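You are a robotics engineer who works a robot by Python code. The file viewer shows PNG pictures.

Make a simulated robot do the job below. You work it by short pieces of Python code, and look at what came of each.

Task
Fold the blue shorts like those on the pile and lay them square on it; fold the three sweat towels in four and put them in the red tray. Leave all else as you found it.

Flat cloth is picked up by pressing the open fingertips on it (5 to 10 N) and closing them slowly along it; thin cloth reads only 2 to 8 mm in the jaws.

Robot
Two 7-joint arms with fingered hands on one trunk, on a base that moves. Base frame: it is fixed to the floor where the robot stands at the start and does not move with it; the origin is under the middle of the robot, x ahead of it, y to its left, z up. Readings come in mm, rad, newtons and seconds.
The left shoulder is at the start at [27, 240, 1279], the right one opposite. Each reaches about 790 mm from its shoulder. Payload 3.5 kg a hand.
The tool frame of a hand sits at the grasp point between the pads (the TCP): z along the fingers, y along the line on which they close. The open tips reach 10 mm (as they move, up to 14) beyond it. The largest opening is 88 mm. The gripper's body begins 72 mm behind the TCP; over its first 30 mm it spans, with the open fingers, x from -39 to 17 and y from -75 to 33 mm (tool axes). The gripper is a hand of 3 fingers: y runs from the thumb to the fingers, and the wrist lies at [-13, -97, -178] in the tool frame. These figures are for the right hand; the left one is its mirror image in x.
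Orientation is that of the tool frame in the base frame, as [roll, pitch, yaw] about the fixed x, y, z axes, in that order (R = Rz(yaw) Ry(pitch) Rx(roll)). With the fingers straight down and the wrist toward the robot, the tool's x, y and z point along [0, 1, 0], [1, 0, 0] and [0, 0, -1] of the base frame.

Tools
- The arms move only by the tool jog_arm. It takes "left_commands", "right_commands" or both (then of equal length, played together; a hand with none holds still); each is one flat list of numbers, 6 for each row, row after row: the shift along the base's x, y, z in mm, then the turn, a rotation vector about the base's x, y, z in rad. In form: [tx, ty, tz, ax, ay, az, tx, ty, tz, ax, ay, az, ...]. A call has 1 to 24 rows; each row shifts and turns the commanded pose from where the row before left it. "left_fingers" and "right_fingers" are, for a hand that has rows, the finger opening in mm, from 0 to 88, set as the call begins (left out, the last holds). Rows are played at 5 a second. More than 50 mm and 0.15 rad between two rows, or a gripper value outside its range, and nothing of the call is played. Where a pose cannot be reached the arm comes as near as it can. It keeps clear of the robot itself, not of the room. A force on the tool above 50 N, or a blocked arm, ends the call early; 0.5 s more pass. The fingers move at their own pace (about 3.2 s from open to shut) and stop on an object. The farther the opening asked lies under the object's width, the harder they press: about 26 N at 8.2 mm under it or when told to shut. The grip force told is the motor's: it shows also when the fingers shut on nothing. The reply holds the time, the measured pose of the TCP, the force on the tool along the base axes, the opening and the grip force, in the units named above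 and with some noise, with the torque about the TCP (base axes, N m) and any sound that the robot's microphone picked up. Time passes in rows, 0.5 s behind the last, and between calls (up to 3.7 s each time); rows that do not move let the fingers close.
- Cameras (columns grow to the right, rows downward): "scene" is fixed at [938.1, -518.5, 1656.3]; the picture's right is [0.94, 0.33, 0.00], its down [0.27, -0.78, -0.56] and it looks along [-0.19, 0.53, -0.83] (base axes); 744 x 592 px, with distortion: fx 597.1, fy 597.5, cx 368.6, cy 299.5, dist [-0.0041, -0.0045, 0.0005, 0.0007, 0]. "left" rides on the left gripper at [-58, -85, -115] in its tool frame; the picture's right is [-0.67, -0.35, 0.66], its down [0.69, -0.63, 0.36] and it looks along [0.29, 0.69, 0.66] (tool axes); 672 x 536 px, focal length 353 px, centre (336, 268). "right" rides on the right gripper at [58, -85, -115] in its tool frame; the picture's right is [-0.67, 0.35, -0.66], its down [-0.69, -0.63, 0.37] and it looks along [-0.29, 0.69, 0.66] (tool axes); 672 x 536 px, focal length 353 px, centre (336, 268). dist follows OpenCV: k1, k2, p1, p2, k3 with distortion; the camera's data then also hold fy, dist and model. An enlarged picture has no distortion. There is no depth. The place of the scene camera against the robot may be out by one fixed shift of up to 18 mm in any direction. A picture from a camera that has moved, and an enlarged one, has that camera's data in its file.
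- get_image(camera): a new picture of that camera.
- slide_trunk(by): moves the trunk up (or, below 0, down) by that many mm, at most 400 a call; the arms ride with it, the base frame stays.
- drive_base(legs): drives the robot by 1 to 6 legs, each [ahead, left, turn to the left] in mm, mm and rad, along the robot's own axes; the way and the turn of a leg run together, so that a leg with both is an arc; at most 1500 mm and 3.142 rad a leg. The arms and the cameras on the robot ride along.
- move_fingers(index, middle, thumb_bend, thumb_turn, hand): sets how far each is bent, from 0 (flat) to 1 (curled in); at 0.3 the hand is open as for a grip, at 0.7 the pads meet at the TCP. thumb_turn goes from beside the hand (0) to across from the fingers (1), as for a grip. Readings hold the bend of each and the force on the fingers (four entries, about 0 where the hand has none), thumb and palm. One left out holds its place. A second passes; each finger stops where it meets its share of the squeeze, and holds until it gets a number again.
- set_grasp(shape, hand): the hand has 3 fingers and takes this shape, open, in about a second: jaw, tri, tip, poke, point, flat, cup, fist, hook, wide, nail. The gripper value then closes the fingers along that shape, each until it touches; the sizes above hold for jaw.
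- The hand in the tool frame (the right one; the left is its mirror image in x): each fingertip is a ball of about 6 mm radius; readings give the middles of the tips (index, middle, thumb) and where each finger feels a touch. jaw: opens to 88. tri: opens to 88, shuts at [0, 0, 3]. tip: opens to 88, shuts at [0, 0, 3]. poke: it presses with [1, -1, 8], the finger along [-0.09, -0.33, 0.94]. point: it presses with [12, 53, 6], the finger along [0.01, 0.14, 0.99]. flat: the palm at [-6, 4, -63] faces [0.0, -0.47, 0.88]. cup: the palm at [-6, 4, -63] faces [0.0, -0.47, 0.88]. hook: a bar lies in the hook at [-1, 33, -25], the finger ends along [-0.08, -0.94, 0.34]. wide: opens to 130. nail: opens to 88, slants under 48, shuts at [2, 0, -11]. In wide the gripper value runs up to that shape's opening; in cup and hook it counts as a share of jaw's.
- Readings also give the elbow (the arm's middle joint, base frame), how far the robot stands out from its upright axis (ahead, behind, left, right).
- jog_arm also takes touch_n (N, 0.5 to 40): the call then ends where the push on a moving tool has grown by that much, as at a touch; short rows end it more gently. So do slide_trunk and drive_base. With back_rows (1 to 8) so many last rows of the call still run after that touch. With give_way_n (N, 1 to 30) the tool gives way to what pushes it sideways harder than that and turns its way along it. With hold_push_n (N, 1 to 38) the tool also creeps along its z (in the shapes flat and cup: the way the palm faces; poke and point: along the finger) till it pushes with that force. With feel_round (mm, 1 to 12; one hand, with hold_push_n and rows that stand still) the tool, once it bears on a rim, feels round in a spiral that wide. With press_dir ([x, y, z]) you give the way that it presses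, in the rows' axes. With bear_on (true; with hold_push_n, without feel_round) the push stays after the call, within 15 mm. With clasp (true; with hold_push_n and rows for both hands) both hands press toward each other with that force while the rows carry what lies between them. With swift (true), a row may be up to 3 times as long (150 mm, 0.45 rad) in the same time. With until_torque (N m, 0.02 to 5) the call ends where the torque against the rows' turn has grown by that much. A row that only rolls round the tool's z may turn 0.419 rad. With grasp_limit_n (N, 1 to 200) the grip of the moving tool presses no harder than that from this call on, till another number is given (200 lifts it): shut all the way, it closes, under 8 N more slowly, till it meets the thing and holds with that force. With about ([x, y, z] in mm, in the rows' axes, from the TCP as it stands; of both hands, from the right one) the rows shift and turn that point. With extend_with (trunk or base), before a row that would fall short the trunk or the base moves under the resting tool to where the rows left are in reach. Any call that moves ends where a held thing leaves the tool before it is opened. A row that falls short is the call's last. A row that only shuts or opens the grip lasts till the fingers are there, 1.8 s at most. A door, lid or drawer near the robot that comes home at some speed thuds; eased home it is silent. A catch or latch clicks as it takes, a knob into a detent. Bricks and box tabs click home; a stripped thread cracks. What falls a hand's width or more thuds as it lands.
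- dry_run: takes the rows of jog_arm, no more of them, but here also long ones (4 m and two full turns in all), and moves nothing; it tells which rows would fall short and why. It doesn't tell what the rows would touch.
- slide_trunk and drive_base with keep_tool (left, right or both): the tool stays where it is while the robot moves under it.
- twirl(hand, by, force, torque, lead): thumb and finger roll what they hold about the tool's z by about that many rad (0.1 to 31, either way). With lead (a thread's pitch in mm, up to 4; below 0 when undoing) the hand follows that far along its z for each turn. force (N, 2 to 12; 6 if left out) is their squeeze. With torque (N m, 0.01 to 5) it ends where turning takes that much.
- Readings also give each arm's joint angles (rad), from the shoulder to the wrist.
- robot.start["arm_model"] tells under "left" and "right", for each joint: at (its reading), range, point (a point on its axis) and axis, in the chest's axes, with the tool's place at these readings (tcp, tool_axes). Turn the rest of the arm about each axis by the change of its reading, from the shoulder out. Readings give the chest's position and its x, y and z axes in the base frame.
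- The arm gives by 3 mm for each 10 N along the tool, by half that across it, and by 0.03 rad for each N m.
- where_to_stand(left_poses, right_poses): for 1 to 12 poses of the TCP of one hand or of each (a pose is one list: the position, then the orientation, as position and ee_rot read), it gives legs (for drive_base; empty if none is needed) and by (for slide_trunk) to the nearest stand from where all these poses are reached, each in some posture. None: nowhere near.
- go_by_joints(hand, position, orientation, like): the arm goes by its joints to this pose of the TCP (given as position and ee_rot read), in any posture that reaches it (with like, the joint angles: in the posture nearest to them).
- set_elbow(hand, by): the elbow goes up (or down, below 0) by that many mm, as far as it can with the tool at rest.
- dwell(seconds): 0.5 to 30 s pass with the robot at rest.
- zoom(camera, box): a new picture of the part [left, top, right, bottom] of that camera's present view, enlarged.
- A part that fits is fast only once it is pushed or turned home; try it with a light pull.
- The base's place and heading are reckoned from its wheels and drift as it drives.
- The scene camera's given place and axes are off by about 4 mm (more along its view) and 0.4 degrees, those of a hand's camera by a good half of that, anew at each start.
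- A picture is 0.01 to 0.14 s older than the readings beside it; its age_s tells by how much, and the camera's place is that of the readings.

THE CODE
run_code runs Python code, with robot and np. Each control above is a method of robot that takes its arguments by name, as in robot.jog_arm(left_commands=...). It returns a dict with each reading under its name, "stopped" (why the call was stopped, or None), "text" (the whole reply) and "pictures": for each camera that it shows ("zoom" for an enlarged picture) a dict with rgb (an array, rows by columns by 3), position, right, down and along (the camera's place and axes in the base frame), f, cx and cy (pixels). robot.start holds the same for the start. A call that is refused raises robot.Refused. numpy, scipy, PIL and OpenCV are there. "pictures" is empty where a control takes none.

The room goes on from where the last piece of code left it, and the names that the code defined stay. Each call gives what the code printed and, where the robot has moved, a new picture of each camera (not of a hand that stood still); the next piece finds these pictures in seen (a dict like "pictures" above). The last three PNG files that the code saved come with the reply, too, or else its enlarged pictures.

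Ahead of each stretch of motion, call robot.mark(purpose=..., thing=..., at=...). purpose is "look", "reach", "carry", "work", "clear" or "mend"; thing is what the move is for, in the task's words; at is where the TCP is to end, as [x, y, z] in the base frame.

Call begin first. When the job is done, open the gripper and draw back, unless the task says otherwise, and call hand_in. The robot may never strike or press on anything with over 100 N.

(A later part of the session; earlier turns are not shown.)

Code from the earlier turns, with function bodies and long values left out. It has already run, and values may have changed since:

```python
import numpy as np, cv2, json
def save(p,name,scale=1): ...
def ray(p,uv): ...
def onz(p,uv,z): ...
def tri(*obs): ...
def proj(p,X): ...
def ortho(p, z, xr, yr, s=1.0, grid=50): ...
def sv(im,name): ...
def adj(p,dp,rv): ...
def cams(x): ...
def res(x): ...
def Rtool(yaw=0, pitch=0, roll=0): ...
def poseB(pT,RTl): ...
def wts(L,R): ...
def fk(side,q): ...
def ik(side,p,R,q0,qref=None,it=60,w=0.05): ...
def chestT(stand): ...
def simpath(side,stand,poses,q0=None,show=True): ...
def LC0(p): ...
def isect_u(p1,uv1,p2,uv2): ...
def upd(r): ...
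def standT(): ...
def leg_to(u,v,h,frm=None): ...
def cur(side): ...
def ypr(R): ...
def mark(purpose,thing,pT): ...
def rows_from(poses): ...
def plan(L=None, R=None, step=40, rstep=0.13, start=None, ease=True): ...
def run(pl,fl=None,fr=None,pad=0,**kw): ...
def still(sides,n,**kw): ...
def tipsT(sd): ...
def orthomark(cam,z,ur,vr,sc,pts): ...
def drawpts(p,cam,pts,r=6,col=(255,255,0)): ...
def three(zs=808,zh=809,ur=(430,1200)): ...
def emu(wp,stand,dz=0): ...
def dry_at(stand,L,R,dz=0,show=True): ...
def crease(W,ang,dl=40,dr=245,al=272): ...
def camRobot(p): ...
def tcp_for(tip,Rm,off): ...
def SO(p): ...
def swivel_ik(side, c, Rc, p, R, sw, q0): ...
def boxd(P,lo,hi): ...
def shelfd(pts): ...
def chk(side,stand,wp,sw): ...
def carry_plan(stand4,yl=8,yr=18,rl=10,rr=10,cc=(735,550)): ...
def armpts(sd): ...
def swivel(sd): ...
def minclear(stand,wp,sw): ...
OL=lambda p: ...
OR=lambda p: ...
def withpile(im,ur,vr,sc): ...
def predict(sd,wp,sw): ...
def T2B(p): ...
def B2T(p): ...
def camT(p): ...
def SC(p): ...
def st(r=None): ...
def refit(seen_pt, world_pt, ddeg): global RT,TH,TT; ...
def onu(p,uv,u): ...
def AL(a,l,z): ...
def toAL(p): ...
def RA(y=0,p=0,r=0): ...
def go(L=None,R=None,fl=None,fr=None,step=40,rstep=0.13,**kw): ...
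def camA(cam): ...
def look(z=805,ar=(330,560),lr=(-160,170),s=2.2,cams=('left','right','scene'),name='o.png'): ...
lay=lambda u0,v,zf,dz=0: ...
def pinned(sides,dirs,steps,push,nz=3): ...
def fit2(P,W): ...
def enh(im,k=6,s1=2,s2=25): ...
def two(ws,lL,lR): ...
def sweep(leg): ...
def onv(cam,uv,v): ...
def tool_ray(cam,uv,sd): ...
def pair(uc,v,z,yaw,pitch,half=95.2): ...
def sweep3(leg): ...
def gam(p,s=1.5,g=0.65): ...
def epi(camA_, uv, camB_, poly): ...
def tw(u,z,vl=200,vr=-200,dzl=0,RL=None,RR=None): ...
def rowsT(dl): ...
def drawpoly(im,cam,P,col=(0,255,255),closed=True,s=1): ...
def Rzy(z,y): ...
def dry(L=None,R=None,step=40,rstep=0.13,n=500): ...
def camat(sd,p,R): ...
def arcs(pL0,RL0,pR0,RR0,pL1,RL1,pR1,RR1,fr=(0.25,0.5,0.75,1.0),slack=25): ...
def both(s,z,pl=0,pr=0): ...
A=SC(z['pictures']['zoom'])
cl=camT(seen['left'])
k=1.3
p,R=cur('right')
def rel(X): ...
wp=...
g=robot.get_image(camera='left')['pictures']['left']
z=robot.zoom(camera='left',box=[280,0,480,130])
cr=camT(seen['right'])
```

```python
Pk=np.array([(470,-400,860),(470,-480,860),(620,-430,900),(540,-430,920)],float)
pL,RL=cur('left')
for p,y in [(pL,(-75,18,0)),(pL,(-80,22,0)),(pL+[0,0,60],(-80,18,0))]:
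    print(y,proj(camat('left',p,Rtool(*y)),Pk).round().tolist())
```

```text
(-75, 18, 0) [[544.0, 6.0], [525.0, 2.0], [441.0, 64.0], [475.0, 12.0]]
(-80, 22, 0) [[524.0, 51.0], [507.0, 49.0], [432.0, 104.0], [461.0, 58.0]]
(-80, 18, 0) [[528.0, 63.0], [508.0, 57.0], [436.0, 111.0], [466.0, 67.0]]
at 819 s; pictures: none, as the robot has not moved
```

```python
mark('look','orange sweat towel',pL+[0,0,40])
r=go(L=[(pL+[0,0,40],Rtool(-82,22,0))],step=25)
z=robot.zoom(camera='left',box=[380,40,560,184]);Lz=camT(z['pictures']['zoom']);sv(gam(z['pictures']['zoom'],1.6,0.8),'b.png')
```

```text
stopped: None t 820.9
stand [321.5  60.8  -3.4] chest z 1212.2
left [ 714.9  170.3 1050.1] [-82.   22.2   0.3] F [-0.1 -0.6 -0.6] gap 32.5 grip 0.1 elb [ 537.  559. 1217.] q [ 0.98  1.43 -0.99  2.19  2.32 -0.63 -0.63]
right [ 700.1 -442.6  895.1] [ -0.1 -21.5  -0.1] F [-1.   0.8 -0.2] gap 0.0 grip 25.7 elb [ 432. -354.  978.] q [ 0.31  0.58  0.46  1.65  1.41 -2.32  0.55]
at 821 s; pictures: scene, left, b.png
```

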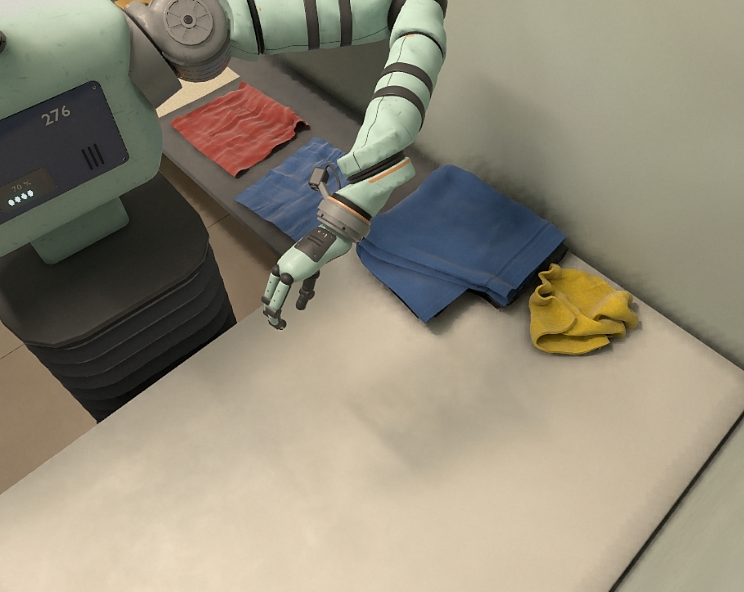

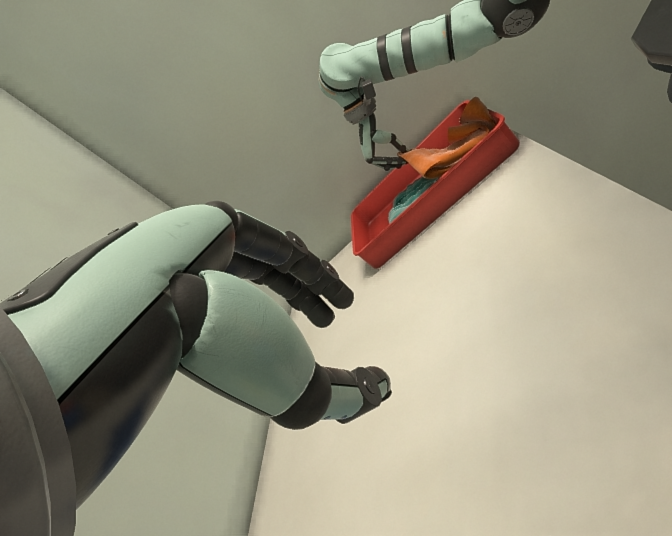

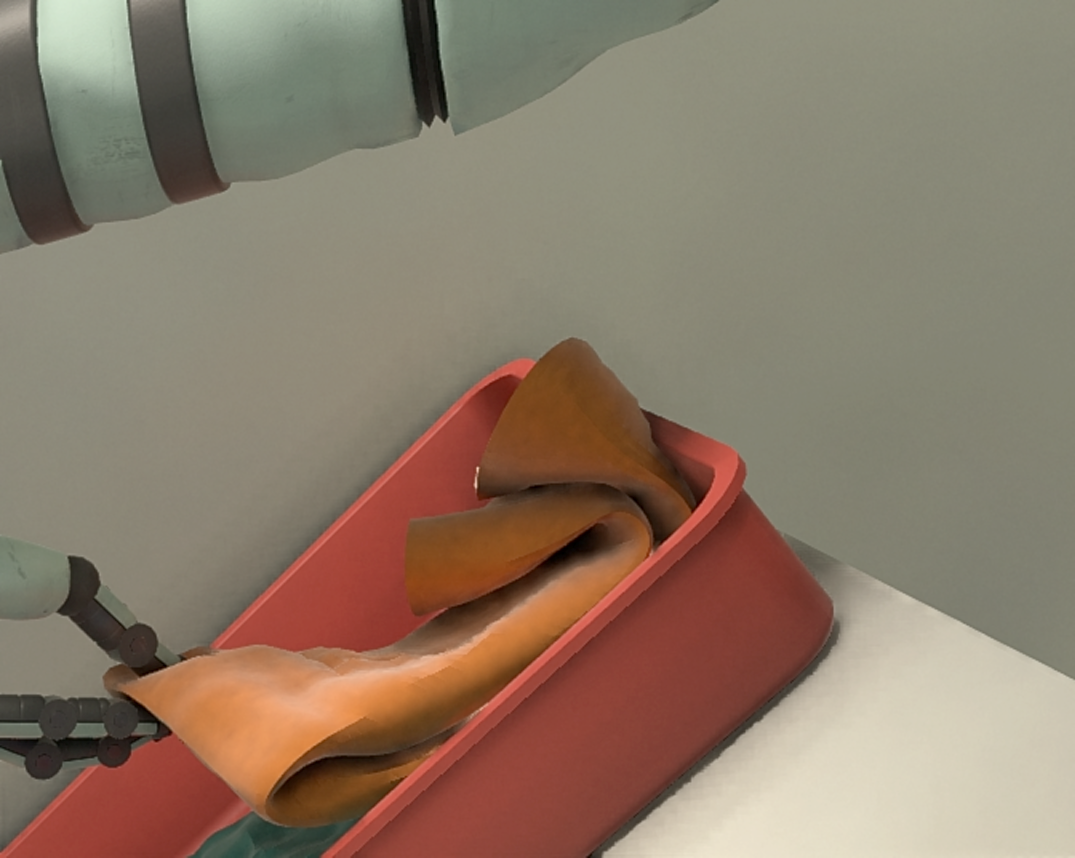

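```python
mark('mend','orange sweat towel',(612,-432,1125))
r=go(R=[((690,-441,960),Rtool(0,-20,1)),((655,-437,1045),Rtool(0,-17,3)),((615,-432,1125),Rtool(0,-15,5))],step=24)
z=robot.zoom(camera='left',box=[340,0,560,176]);Lz=camT(z['pictures']['zoom']);sv(gam(z['pictures']['zoom'],1.6,0.8),'b.png')
```

```text
stopped: None t 823.7
stand [321.5  60.8  -3.4] chest z 1211.4
left [ 714.8  169.9 1050. ] [-82.   22.2   0.2] F [-0.2 -1.8  0.3] gap 32.5 grip 0.1 elb [ 537.  559. 1217.] q [ 0.98  1.43 -0.99  2.19  2.32 -0.63 -0.63]
right [ 615.1 -432.6 1125.4] [  0.3 -15.3   5.1] F [-0.7  0.7 -0.3] gap 0.0 grip 26.0 elb [ 343. -475. 1143.] q [ 0.    1.29  0.71  1.95  2.41 -2.38  1.12]
at 825 s; pictures: scene, right, b.png
```

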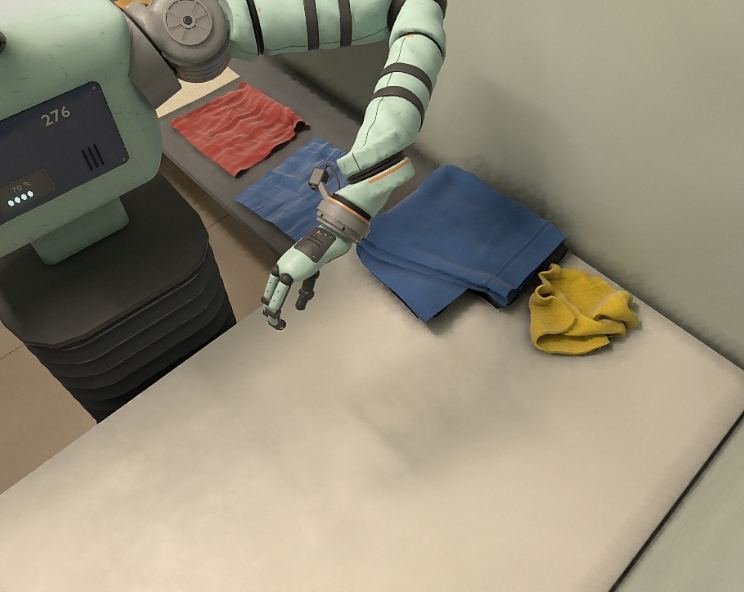

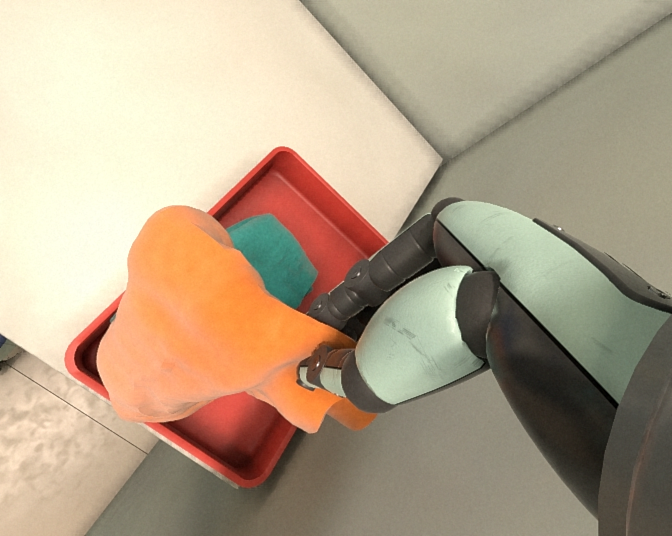

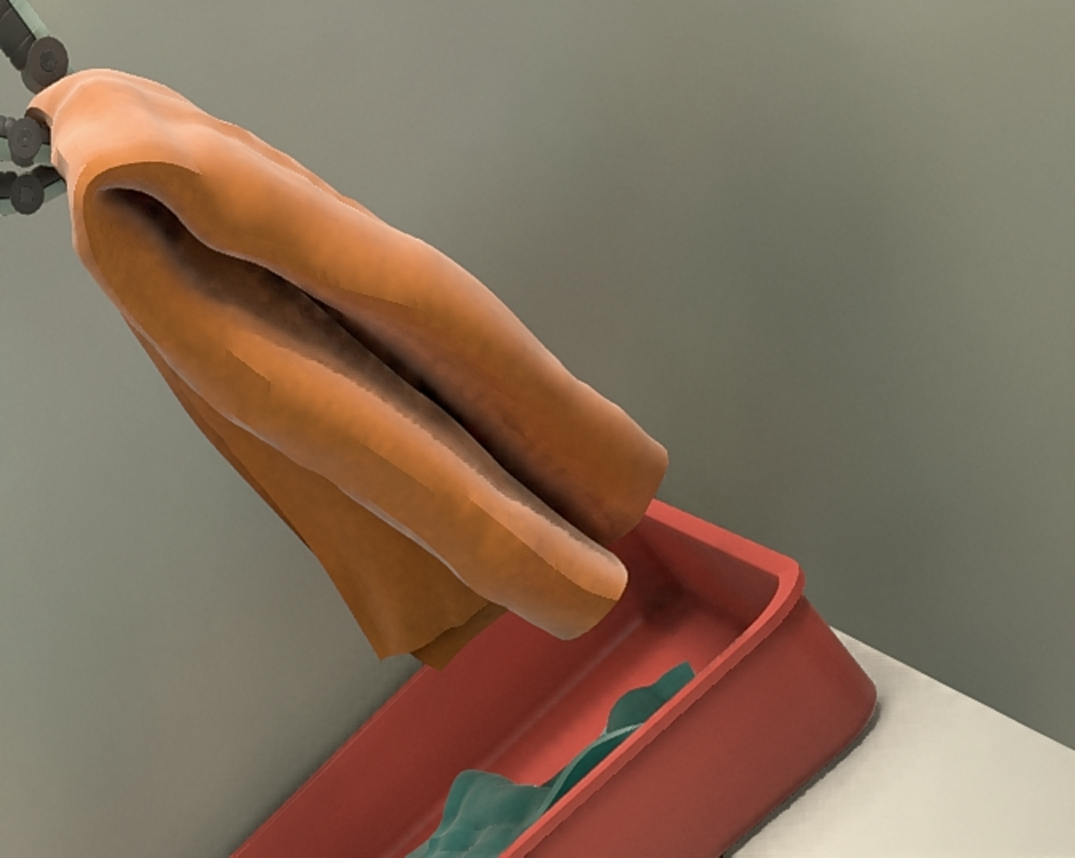

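```python
z=robot.zoom(camera='left',box=[375,115,515,227]);Lz=camT(z['pictures']['zoom']);sv(gam(z['pictures']['zoom'],1.6,0.7),'b.png')
cr=camT(seen['right']);sv(ortho(cr,820,(500,900),(-570,-300),2.2),'a.png')
k=1.6
im=gam(z['pictures']['zoom'],1.6,0.7)
old=[(583,-335,825),(580,-400,822),(583,-472,815),(650,-482,815),(745,-493,815),(805,-480,820),(817,-385,825)]
drawpoly(im,Lz,old,(255,255,0),s=k);sv(im,'c.png')
```

```text
at 827 s; pictures: b.png, a.png, c.png
```

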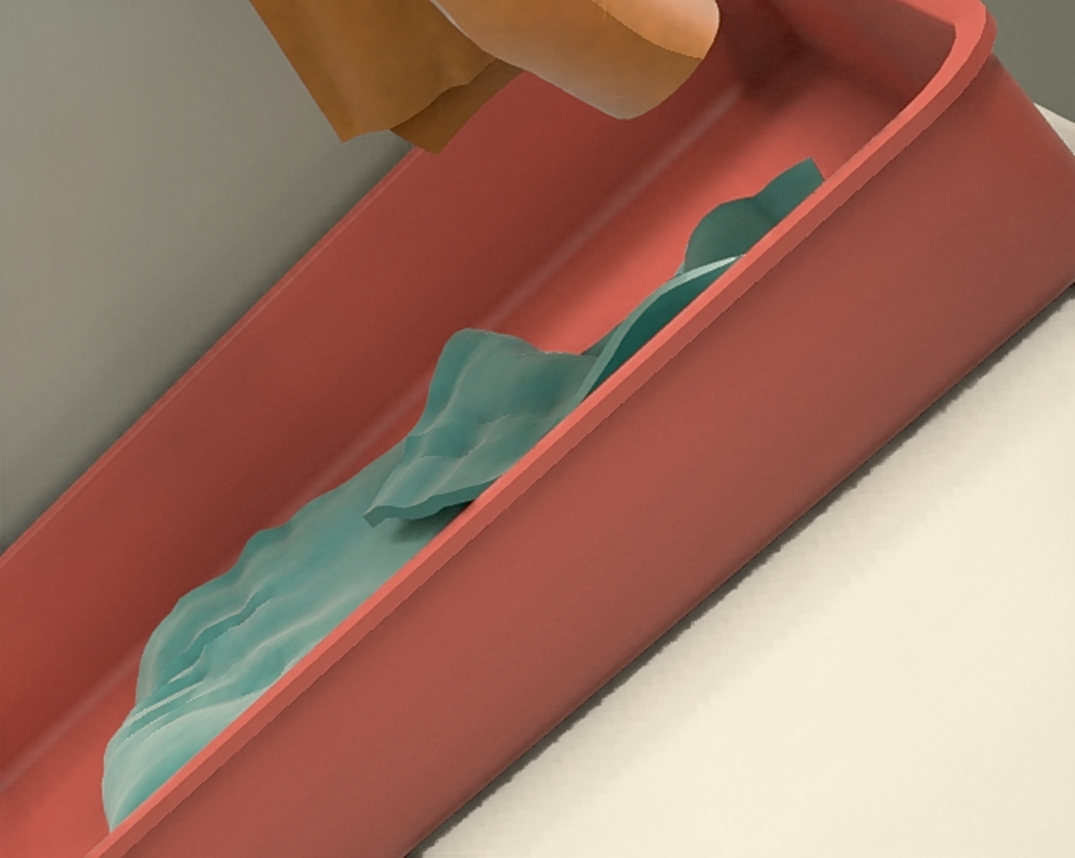

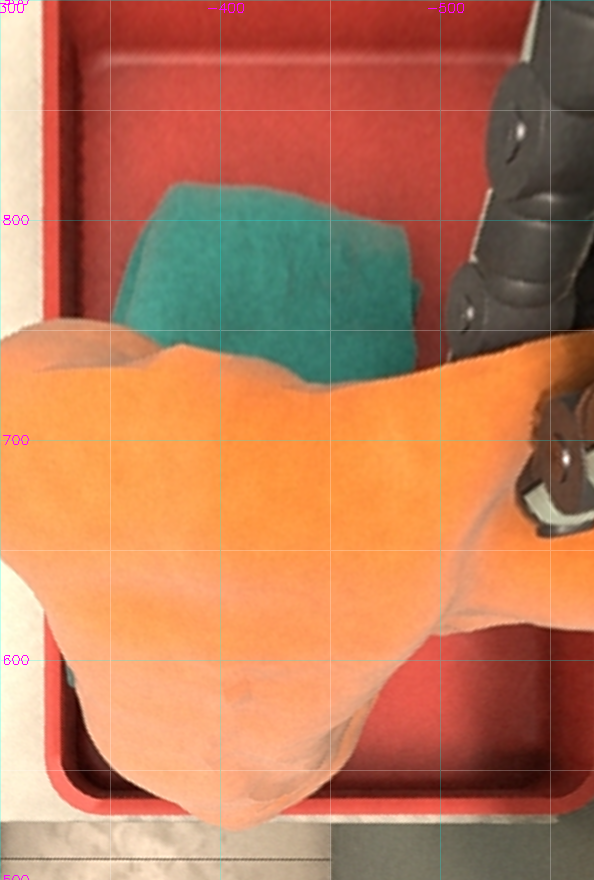

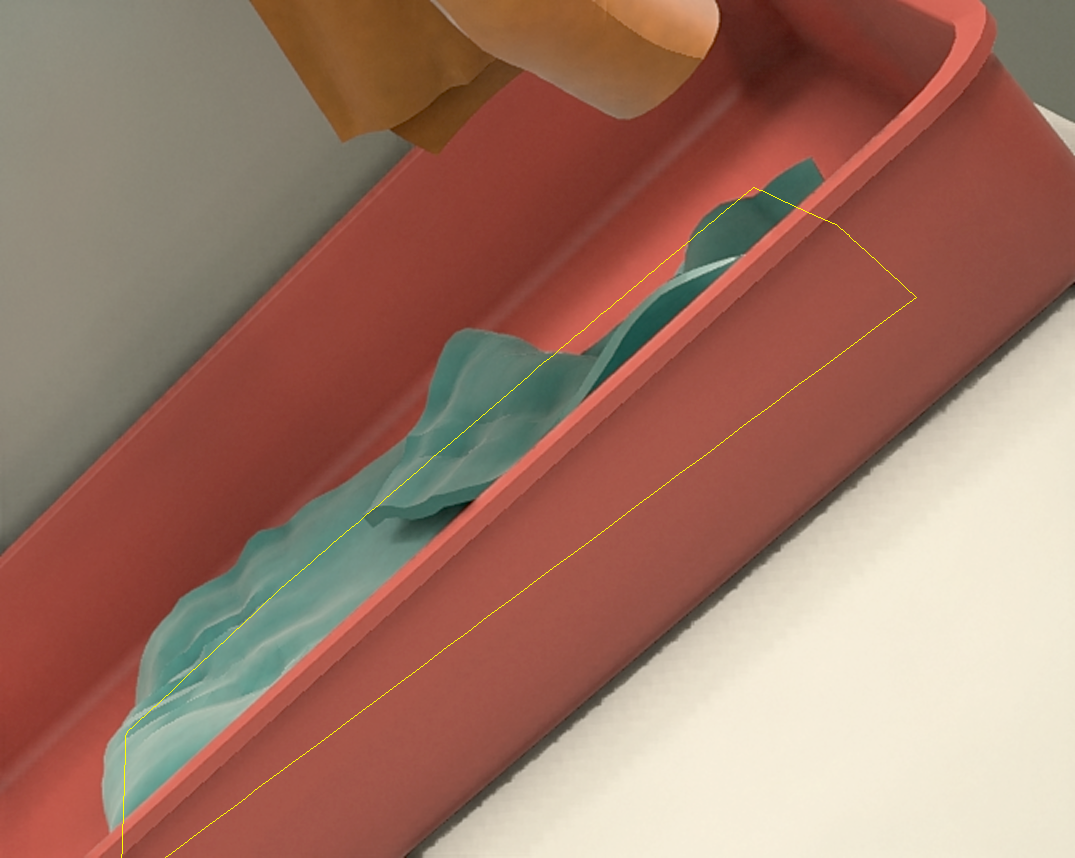

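```python
d45=np.array([1,1,0])/2**.5;S0=np.array([603,-172,0.])
def pt(s,z,pi=-20,ro=3): return (S0+d45*s+[0,0,z],Rtool(45,pi,ro))
wp=[((620,-330,1135),Rtool(15,-17,5)),((605,-220,1115),Rtool(38,-22,5)),pt(0,1075,-22,5),pt(55,1010,-22,5),pt(105,985),pt(150,972),pt(215,935),pt(285,880,-17,1),pt(330,848,-15,0),pt(352,832,-15,0)]
dry(R=wp,step=26);print(wp[-1][0])
```

```text
29 every row is in reach
right fingertips at the last pose, as now bent (base frame): [[784.0, -331.0, 828.0], [793.0, -344.0, 825.0], [777.0, -345.0, 832.0]]
[851.90158698  76.90158698 832.        ]
at 827 s; pictures: scene
```

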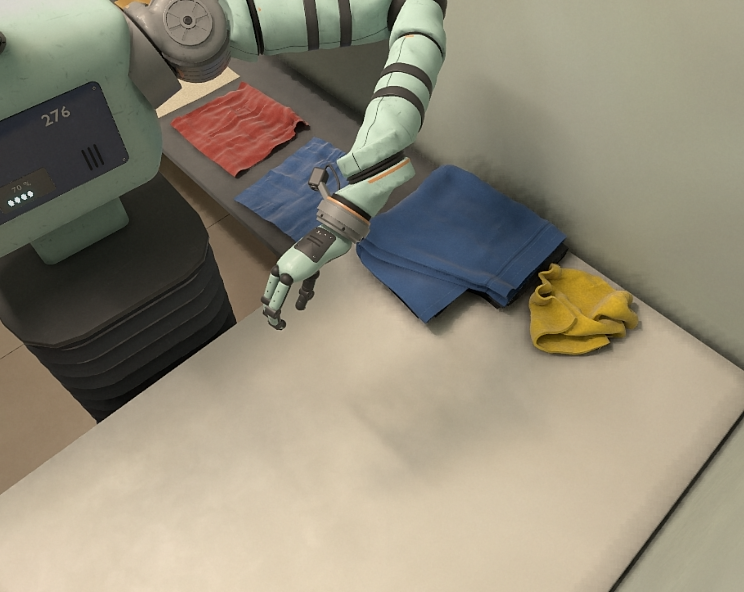

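```python
mark('mend','orange sweat towel',wp[-1][0])
r=go(R=wp[:6],step=30)
z=robot.zoom(camera='scene',box=[0,400,240,592]);sv(gam(z['pictures']['zoom'],1.3,0.8),'a.png')
g=robot.get_image(camera='left')['pictures']['left'];sv(gam(g,1.3,0.8),'b.png')
```

```text
stopped: None t 831.4
stand [321.4  60.7  -3.4] chest z 1212.3
left [ 714.7  170.9 1049.9] [-82.   22.2   0.2] F [ 0.1 -1.9 -0.2] gap 32.5 grip 0.0 elb [ 536.  560. 1218.] q [ 0.98  1.43 -0.99  2.19  2.32 -0.63 -0.63]
right [708.2 -65.1 971.7] [ 44.9 -19.8   3. ] F [-0.1  1.2  0. ] gap 0.0 grip 26.3 elb [ 563. -324. 1049.] q [ 0.81  0.63 -0.61  2.05  1.82 -2.2   1.12]
at 832 s; pictures: scene, right, a.png, b.png
```

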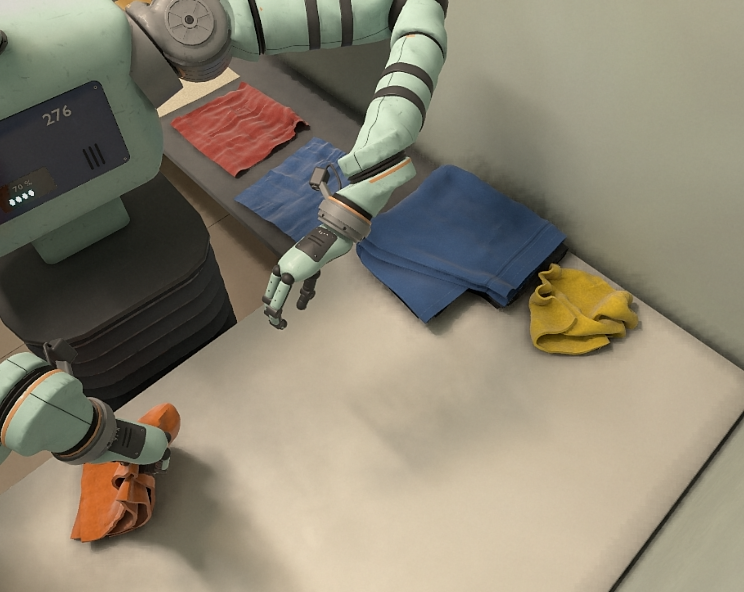

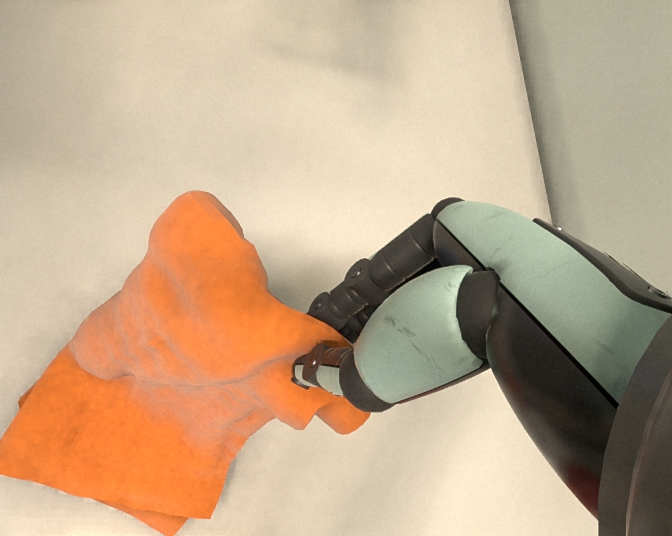

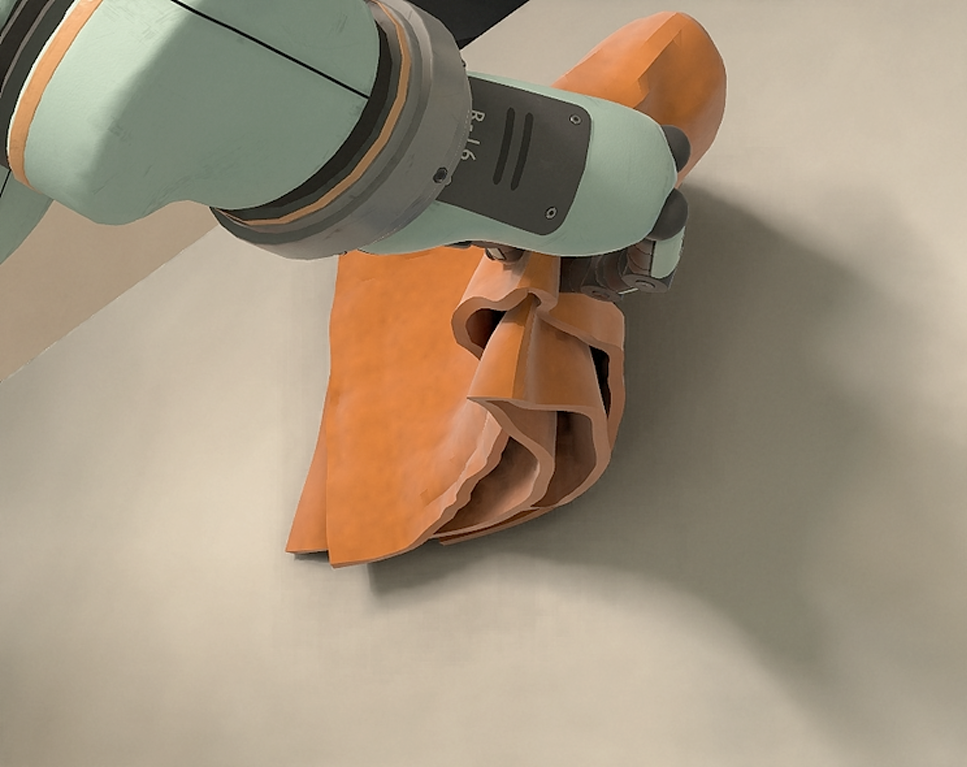

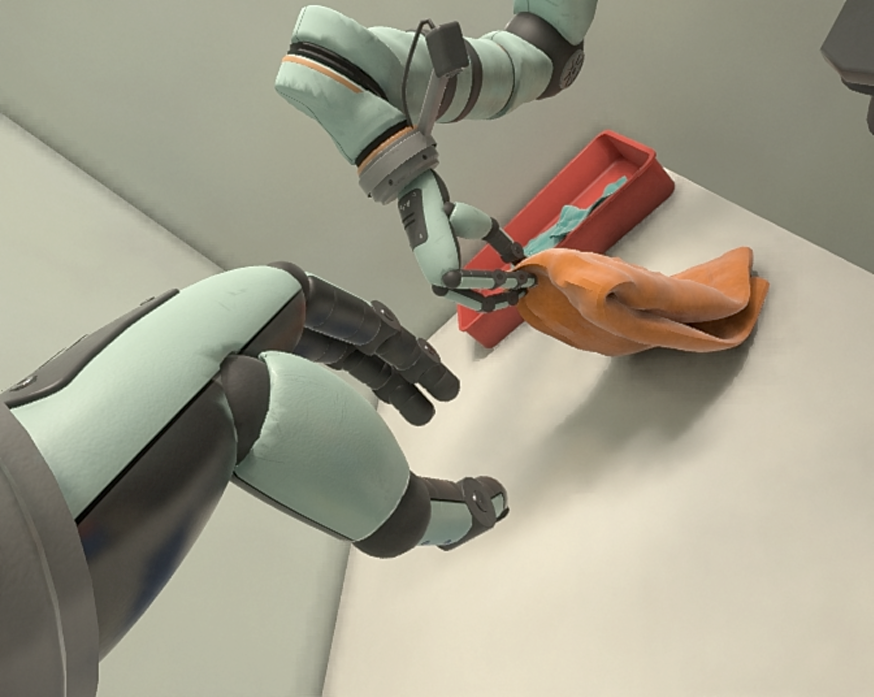

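```python
wq=[pt(215,938,-22,3),pt(285,885,-22,1),pt(330,850,-20,0),pt(352,833,-18,0)]
r=go(R=wq,step=24)
g=robot.get_image(camera='scene')['pictures']['scene'];sv(ortho(SC(g),816,(600,930),(-160,220),2.4),'a.png')
g=robot.get_image(camera='left')['pictures']['left'];sv(gam(g,1.3,0.8),'b.png')
```

```text
stopped: None t 835.2
stand [321.5  60.8  -3.4] chest z 1212.9
left [ 715.   171.7 1049.7] [-82.   22.3   0.2] F [-0.3 -1.  -0.5] gap 32.5 grip 0.0 elb [ 537.  559. 1218.] q [ 0.98  1.43 -1.    2.19  2.31 -0.63 -0.63]
right [852.8  76.7 832.5] [ 44.8 -18.2  -0.1] F [-0.1  0.5 -0.3] gap 0.0 grip 25.7 elb [ 611. -141. 1055.] q [ 1.05  0.05 -0.76  0.91  1.15 -1.48  0.39]
at 835 s; pictures: scene, right, a.png, b.png
```

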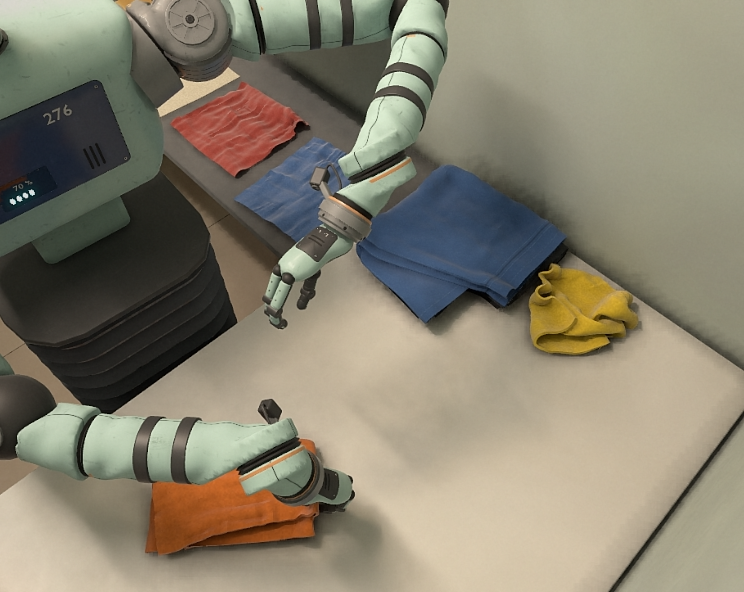

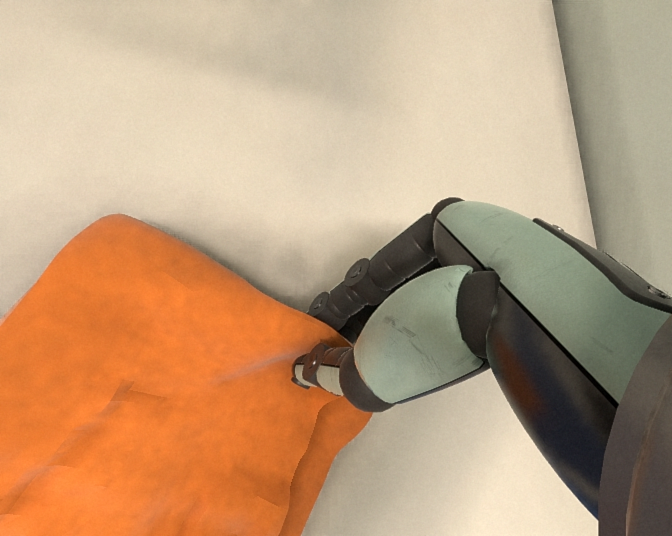

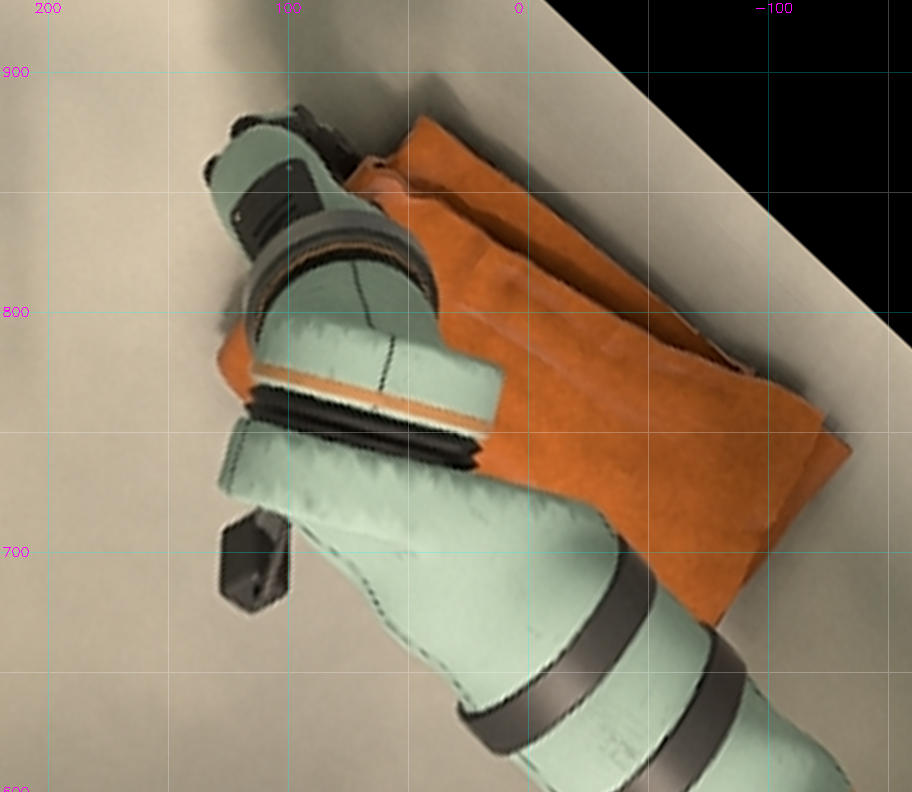

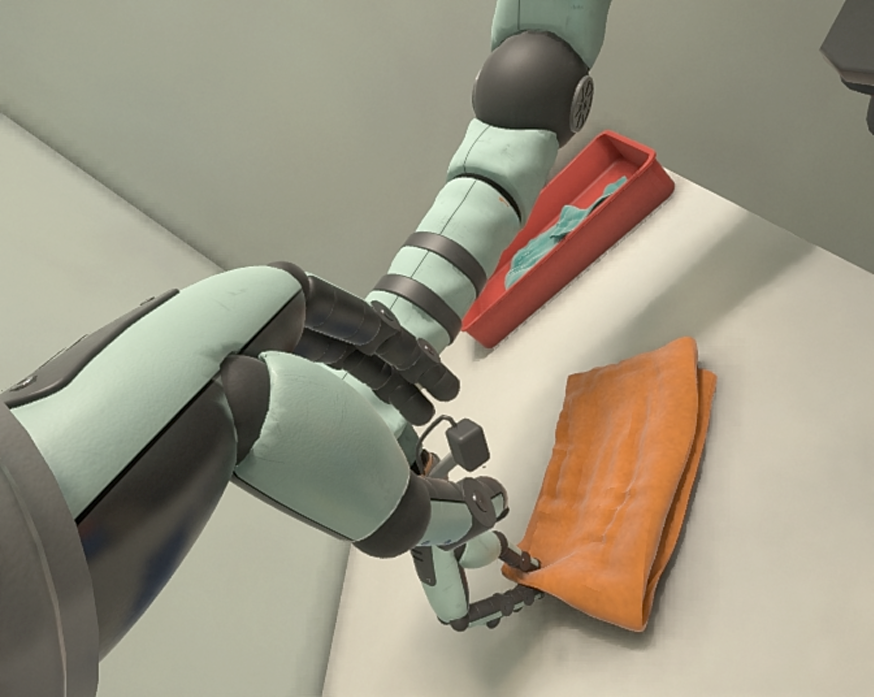

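```python
pR,RR=cur('right')
mark('clear','orange sweat towel',(850,60,920))
r=still(['right'],5,right_fingers=32)
r=go(R=[(pR+[7,7,28],RR),((845,40,925),Rtool(42,-10))],step=25)
mark('mend','teal sweat towel',(650,-440,950))
r=go(R=[((770,-200,965),Rtool(25,-5)),((650,-440,955),Rtool(0,-15))],step=38,fr=36)
g=robot.get_image(camera='right')['pictures']['right'];T4=camT(g);sv(ortho(T4,822,(540,880),(-570,-310),2.6),'a.png')
g=robot.get_image(camera='scene')['pictures']['scene'];sv(ortho(SC(g),816,(600,930),(-160,220),2.4),'b.png')
z=robot.zoom(camera='right',box=[60,170,360,440]);T4z=camT(z['pictures']['zoom']);sv(gam(z['pictures']['zoom'],1.5,0.9),'c.png');print(swivel('right'))
```

```text
stopped: None t 838.8
stand [321.5  60.8  -3.4] chest z 1211.7
left [ 715.2  172.  1049.7] [-82.   22.3   0.2] F [ 0.4 -0.4  0.2] gap 32.5 grip 0.1 elb [ 536.  560. 1217.] q [ 0.98  1.43 -0.99  2.2   2.32 -0.63 -0.63]
right [844.4  40.3 925.4] [ 42.2 -10.1  -0.2] F [-0.   1.1  0.6] gap 31.9 grip 0.1 elb [ 609. -215. 1052.] q [ 0.99  0.29 -0.7   1.42  1.28 -1.7   0.66]
stopped: None t 842.8
stand [321.5  60.8  -3.4] chest z 1212.3
left [ 714.8  169.9 1050. ] [-82.   22.2   0.2] F [-0.6 -0.8 -0.3] gap 32.5 grip 0.1 elb [ 537.  559. 1217.] q [ 0.98  1.43 -0.99  2.19  2.32 -0.63 -0.63]
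right [ 650.5 -441.   954.2] [  0.1 -15.    0.4] F [-1.1  2.7 -0.2] gap 36.5 grip 0.1 elb [ 317. -463. 1109.] q [-0.14  1.21  0.3   1.92  1.71 -1.64  0.62]
71.28662764658363
at 843 s; pictures: scene, right, a.png, b.png, c.png
```

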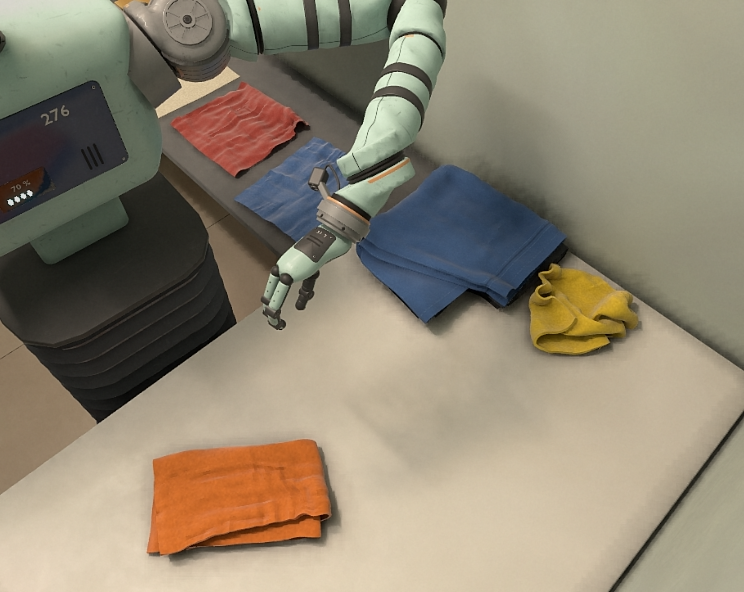

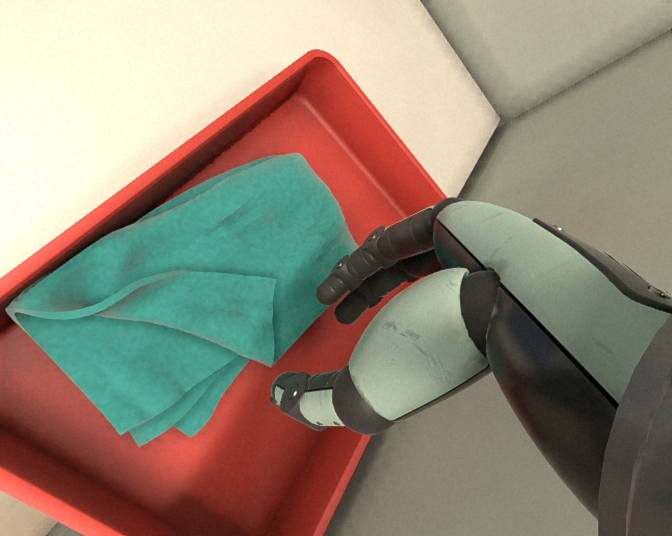

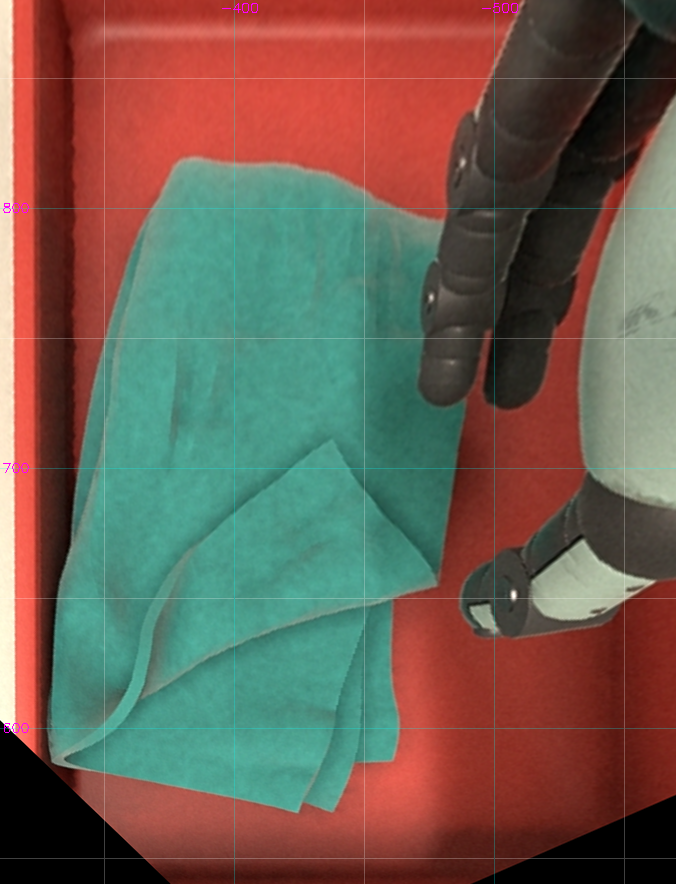

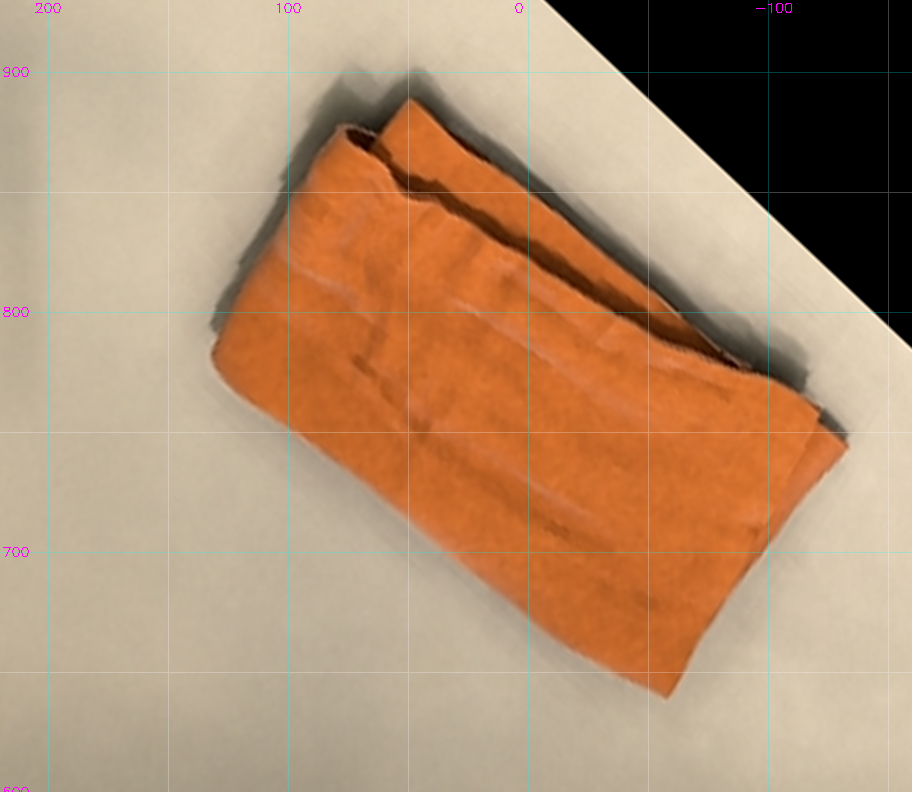

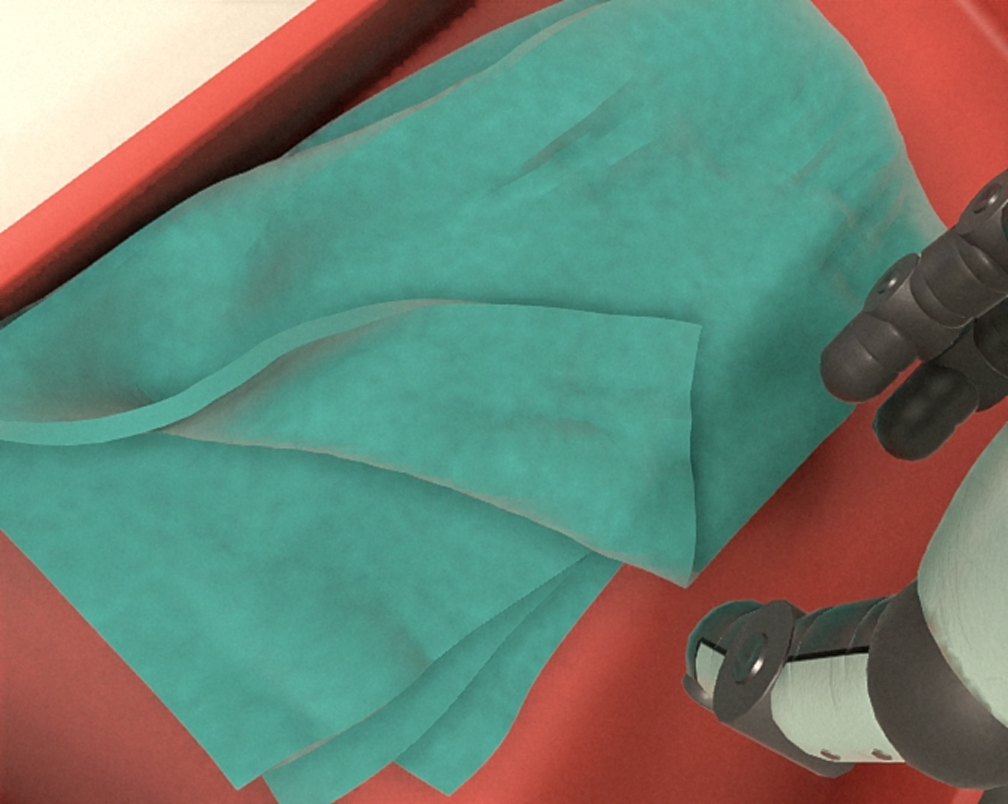

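```python
ka=1.5;kb=1.6
print('corner',tri((T4z,(700/ka,325/ka)),(Lz,(370/kb,518/kb))))
print('fold end',tri((T4z,(690/ka,586/ka)),(Lz,(462/kb,332/kb))))
hem=np.array([(700,323),(600,313),(500,303),(420,303),(340,322),(270,355),(200,398),(140,422),(60,434)])/ka
for px in [(420,510),(470,497),(600,375),(640,322),(690,280),(735,261)]:
    o,d=ray(Lz,(px[0]/kb,px[1]/kb));ts=np.arange(600,1000,0.5);q=proj(T4z,o+ts[:,None]*d)
    P=np.vstack([np.linspace(hem[i],hem[i+1],60) for i in range(len(hem)-1)]);D=np.linalg.norm(q[:,None]-P[None],axis=2);i=np.unravel_index(D.argmin(),D.shape)[0];print(px,(o+ts[i]*d).round(),D.min().round(1))
```

```text
corner (array([ 706.7, -435.4,  834.8]), [0.9, 0.9])
fold end (array([ 655.8, -473.3,  840.7]), [4.0, 4.0])
(420, 510) [ 696. -421.  833.] 0.4
(470, 497) [ 684. -405.  833.] 0.2
(600, 375) [ 641. -372.  847.] 0.5
(640, 322) [ 627. -368.  852.] 0.1
(690, 280) [ 613. -365.  853.] 0.2
(735, 261) [ 604. -359.  851.] 0.4
at 843 s; pictures: none, as the robot has not moved
```

```python
Rs=Rtool(30,-25);tipo=np.array([-2,49.5,2.5])
def tp(q,Rm=Rs): return (np.array(q,float)-Rm@tipo,Rm)
sw_=[tp((660,-393,833)),tp((636,-414,835)),tp((608,-436,843)),tp((585,-452,858)),tp((575,-456,895))]
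ap=[tp((700,-372,880)),tp((688,-372,836))]
dry(R=ap+sw_,step=15);predict('right',[sw_[-1]],60)
mark('mend','teal sweat towel',ap[-1][0])
r=go(R=ap,step=22,fr=86);print(tipsT('right').round())
z=robot.zoom(camera='left',box=[375,115,515,227]);sv(gam(z['pictures']['zoom'],1.5,0.7),'b.png')
```

```text
21 every row is in reach
right fingertips at the last pose, as now bent (base frame): [[275.0, -681.0, 906.0], [276.0, -695.0, 906.0], [231.0, -689.0, 928.0]]
right [ 536. -476.  918.] e 0 sw 60 E [ 256. -434. 1066.] W [ 532. -494. 1120.] shelf 745
stopped: None t 845.2
stand [321.5  60.8  -3.4] chest z 1213.1
left [ 714.8  170.  1050. ] [-82.   22.2   0.2] F [-0.9 -0.7  0.3] gap 32.5 grip 0.0 elb [ 537.  559. 1217.] q [ 0.98  1.42 -0.99  2.19  2.32 -0.63 -0.63]
right [ 648.6 -391.7  859.4] [ 30.  -24.9   0. ] F [-0.8  1.4 -0.8] gap 86.7 grip 0.0 elb [ 357. -444. 1066.] q [ 0.05  1.08 -0.07  1.83  1.65 -1.69  0.2 ]
[[ 680. -367.  837.]
 [ 690. -379.  835.]
 [ 610. -414.  878.]]
at 845 s; pictures: scene, right, b.png
```

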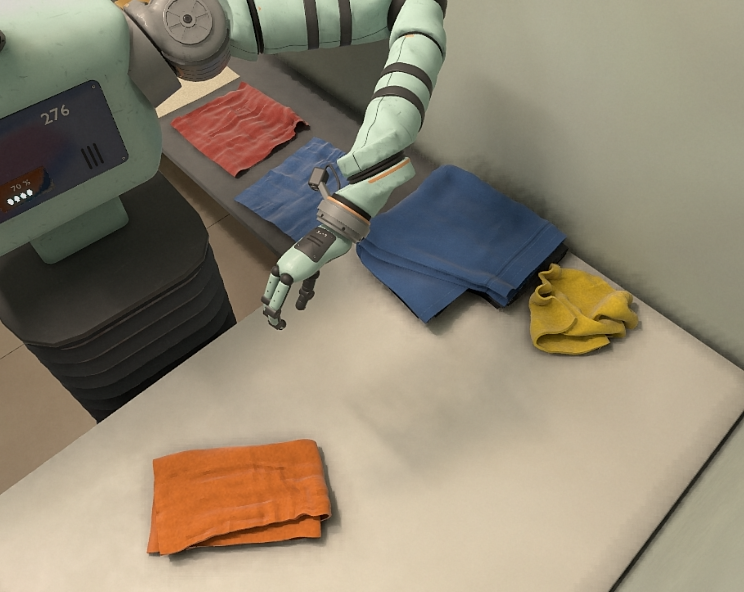

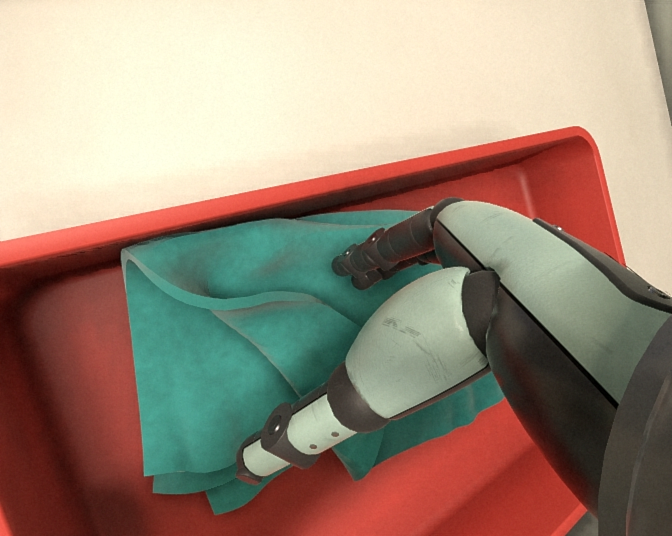

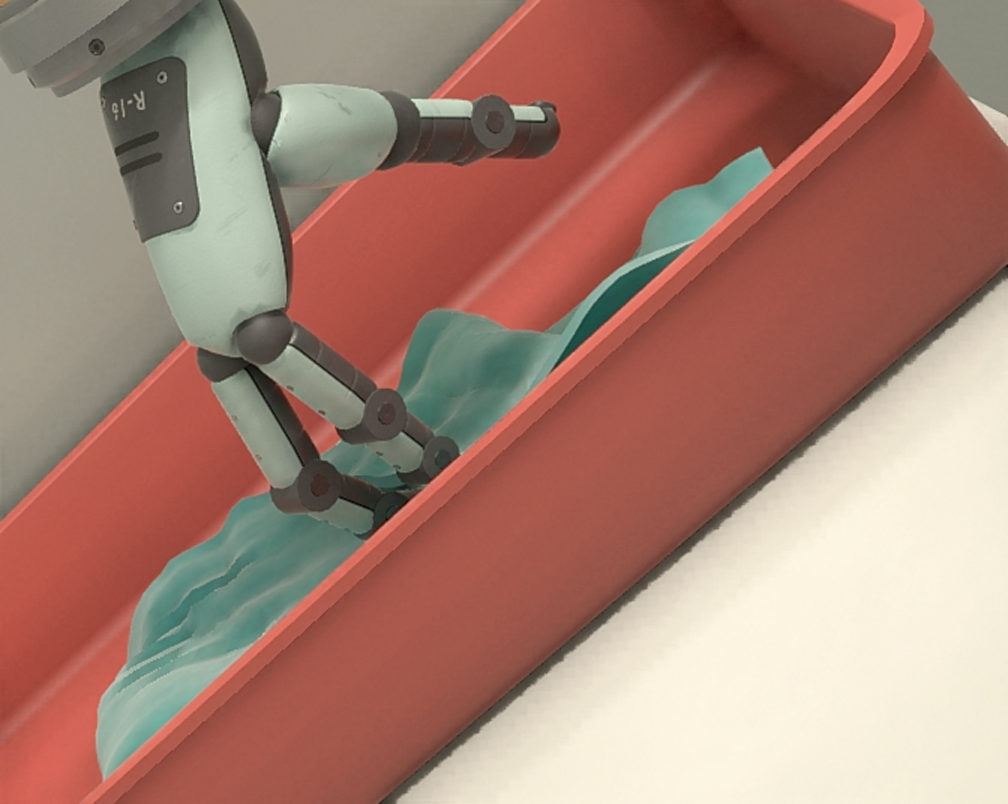

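```python
sw_=[tp((673,-375,833)),tp((654,-392,832)),tp((634,-414,835)),tp((608,-436,843)),tp((586,-452,858)),tp((580,-452,900)),((600,-440,965),Rtool(10,-20))]
mark('mend','teal sweat towel',sw_[-2][0])
r=go(R=sw_,step=13)
g=robot.get_image(camera='right')['pictures']['right'];T5=camT(g);sv(ortho(T5,822,(540,880),(-570,-310),2.6),'a.png')
z=robot.zoom(camera='left',box=[375,115,515,227]);sv(gam(z['pictures']['zoom'],1.5,0.7),'b.png')
```

```text
stopped: None t 849.8
stand [321.5  60.8  -3.4] chest z 1213.0
left [ 714.9  169.9 1050. ] [-82.   22.2   0.2] F [ 0.1 -1.7 -0.6] gap 32.5 grip 0.1 elb [ 537.  559. 1217.] q [ 0.98  1.42 -0.99  2.19  2.32 -0.63 -0.63]
right [ 600.6 -440.4  966. ] [  9.8 -20.2  -0.4] F [-0.7  0.8 -0.1] gap 86.7 grip 0.0 elb [ 284. -473. 1163.] q [-0.39  1.36  0.42  1.99  1.86 -1.56  0.44]
at 850 s; pictures: scene, right, a.png, b.png
```

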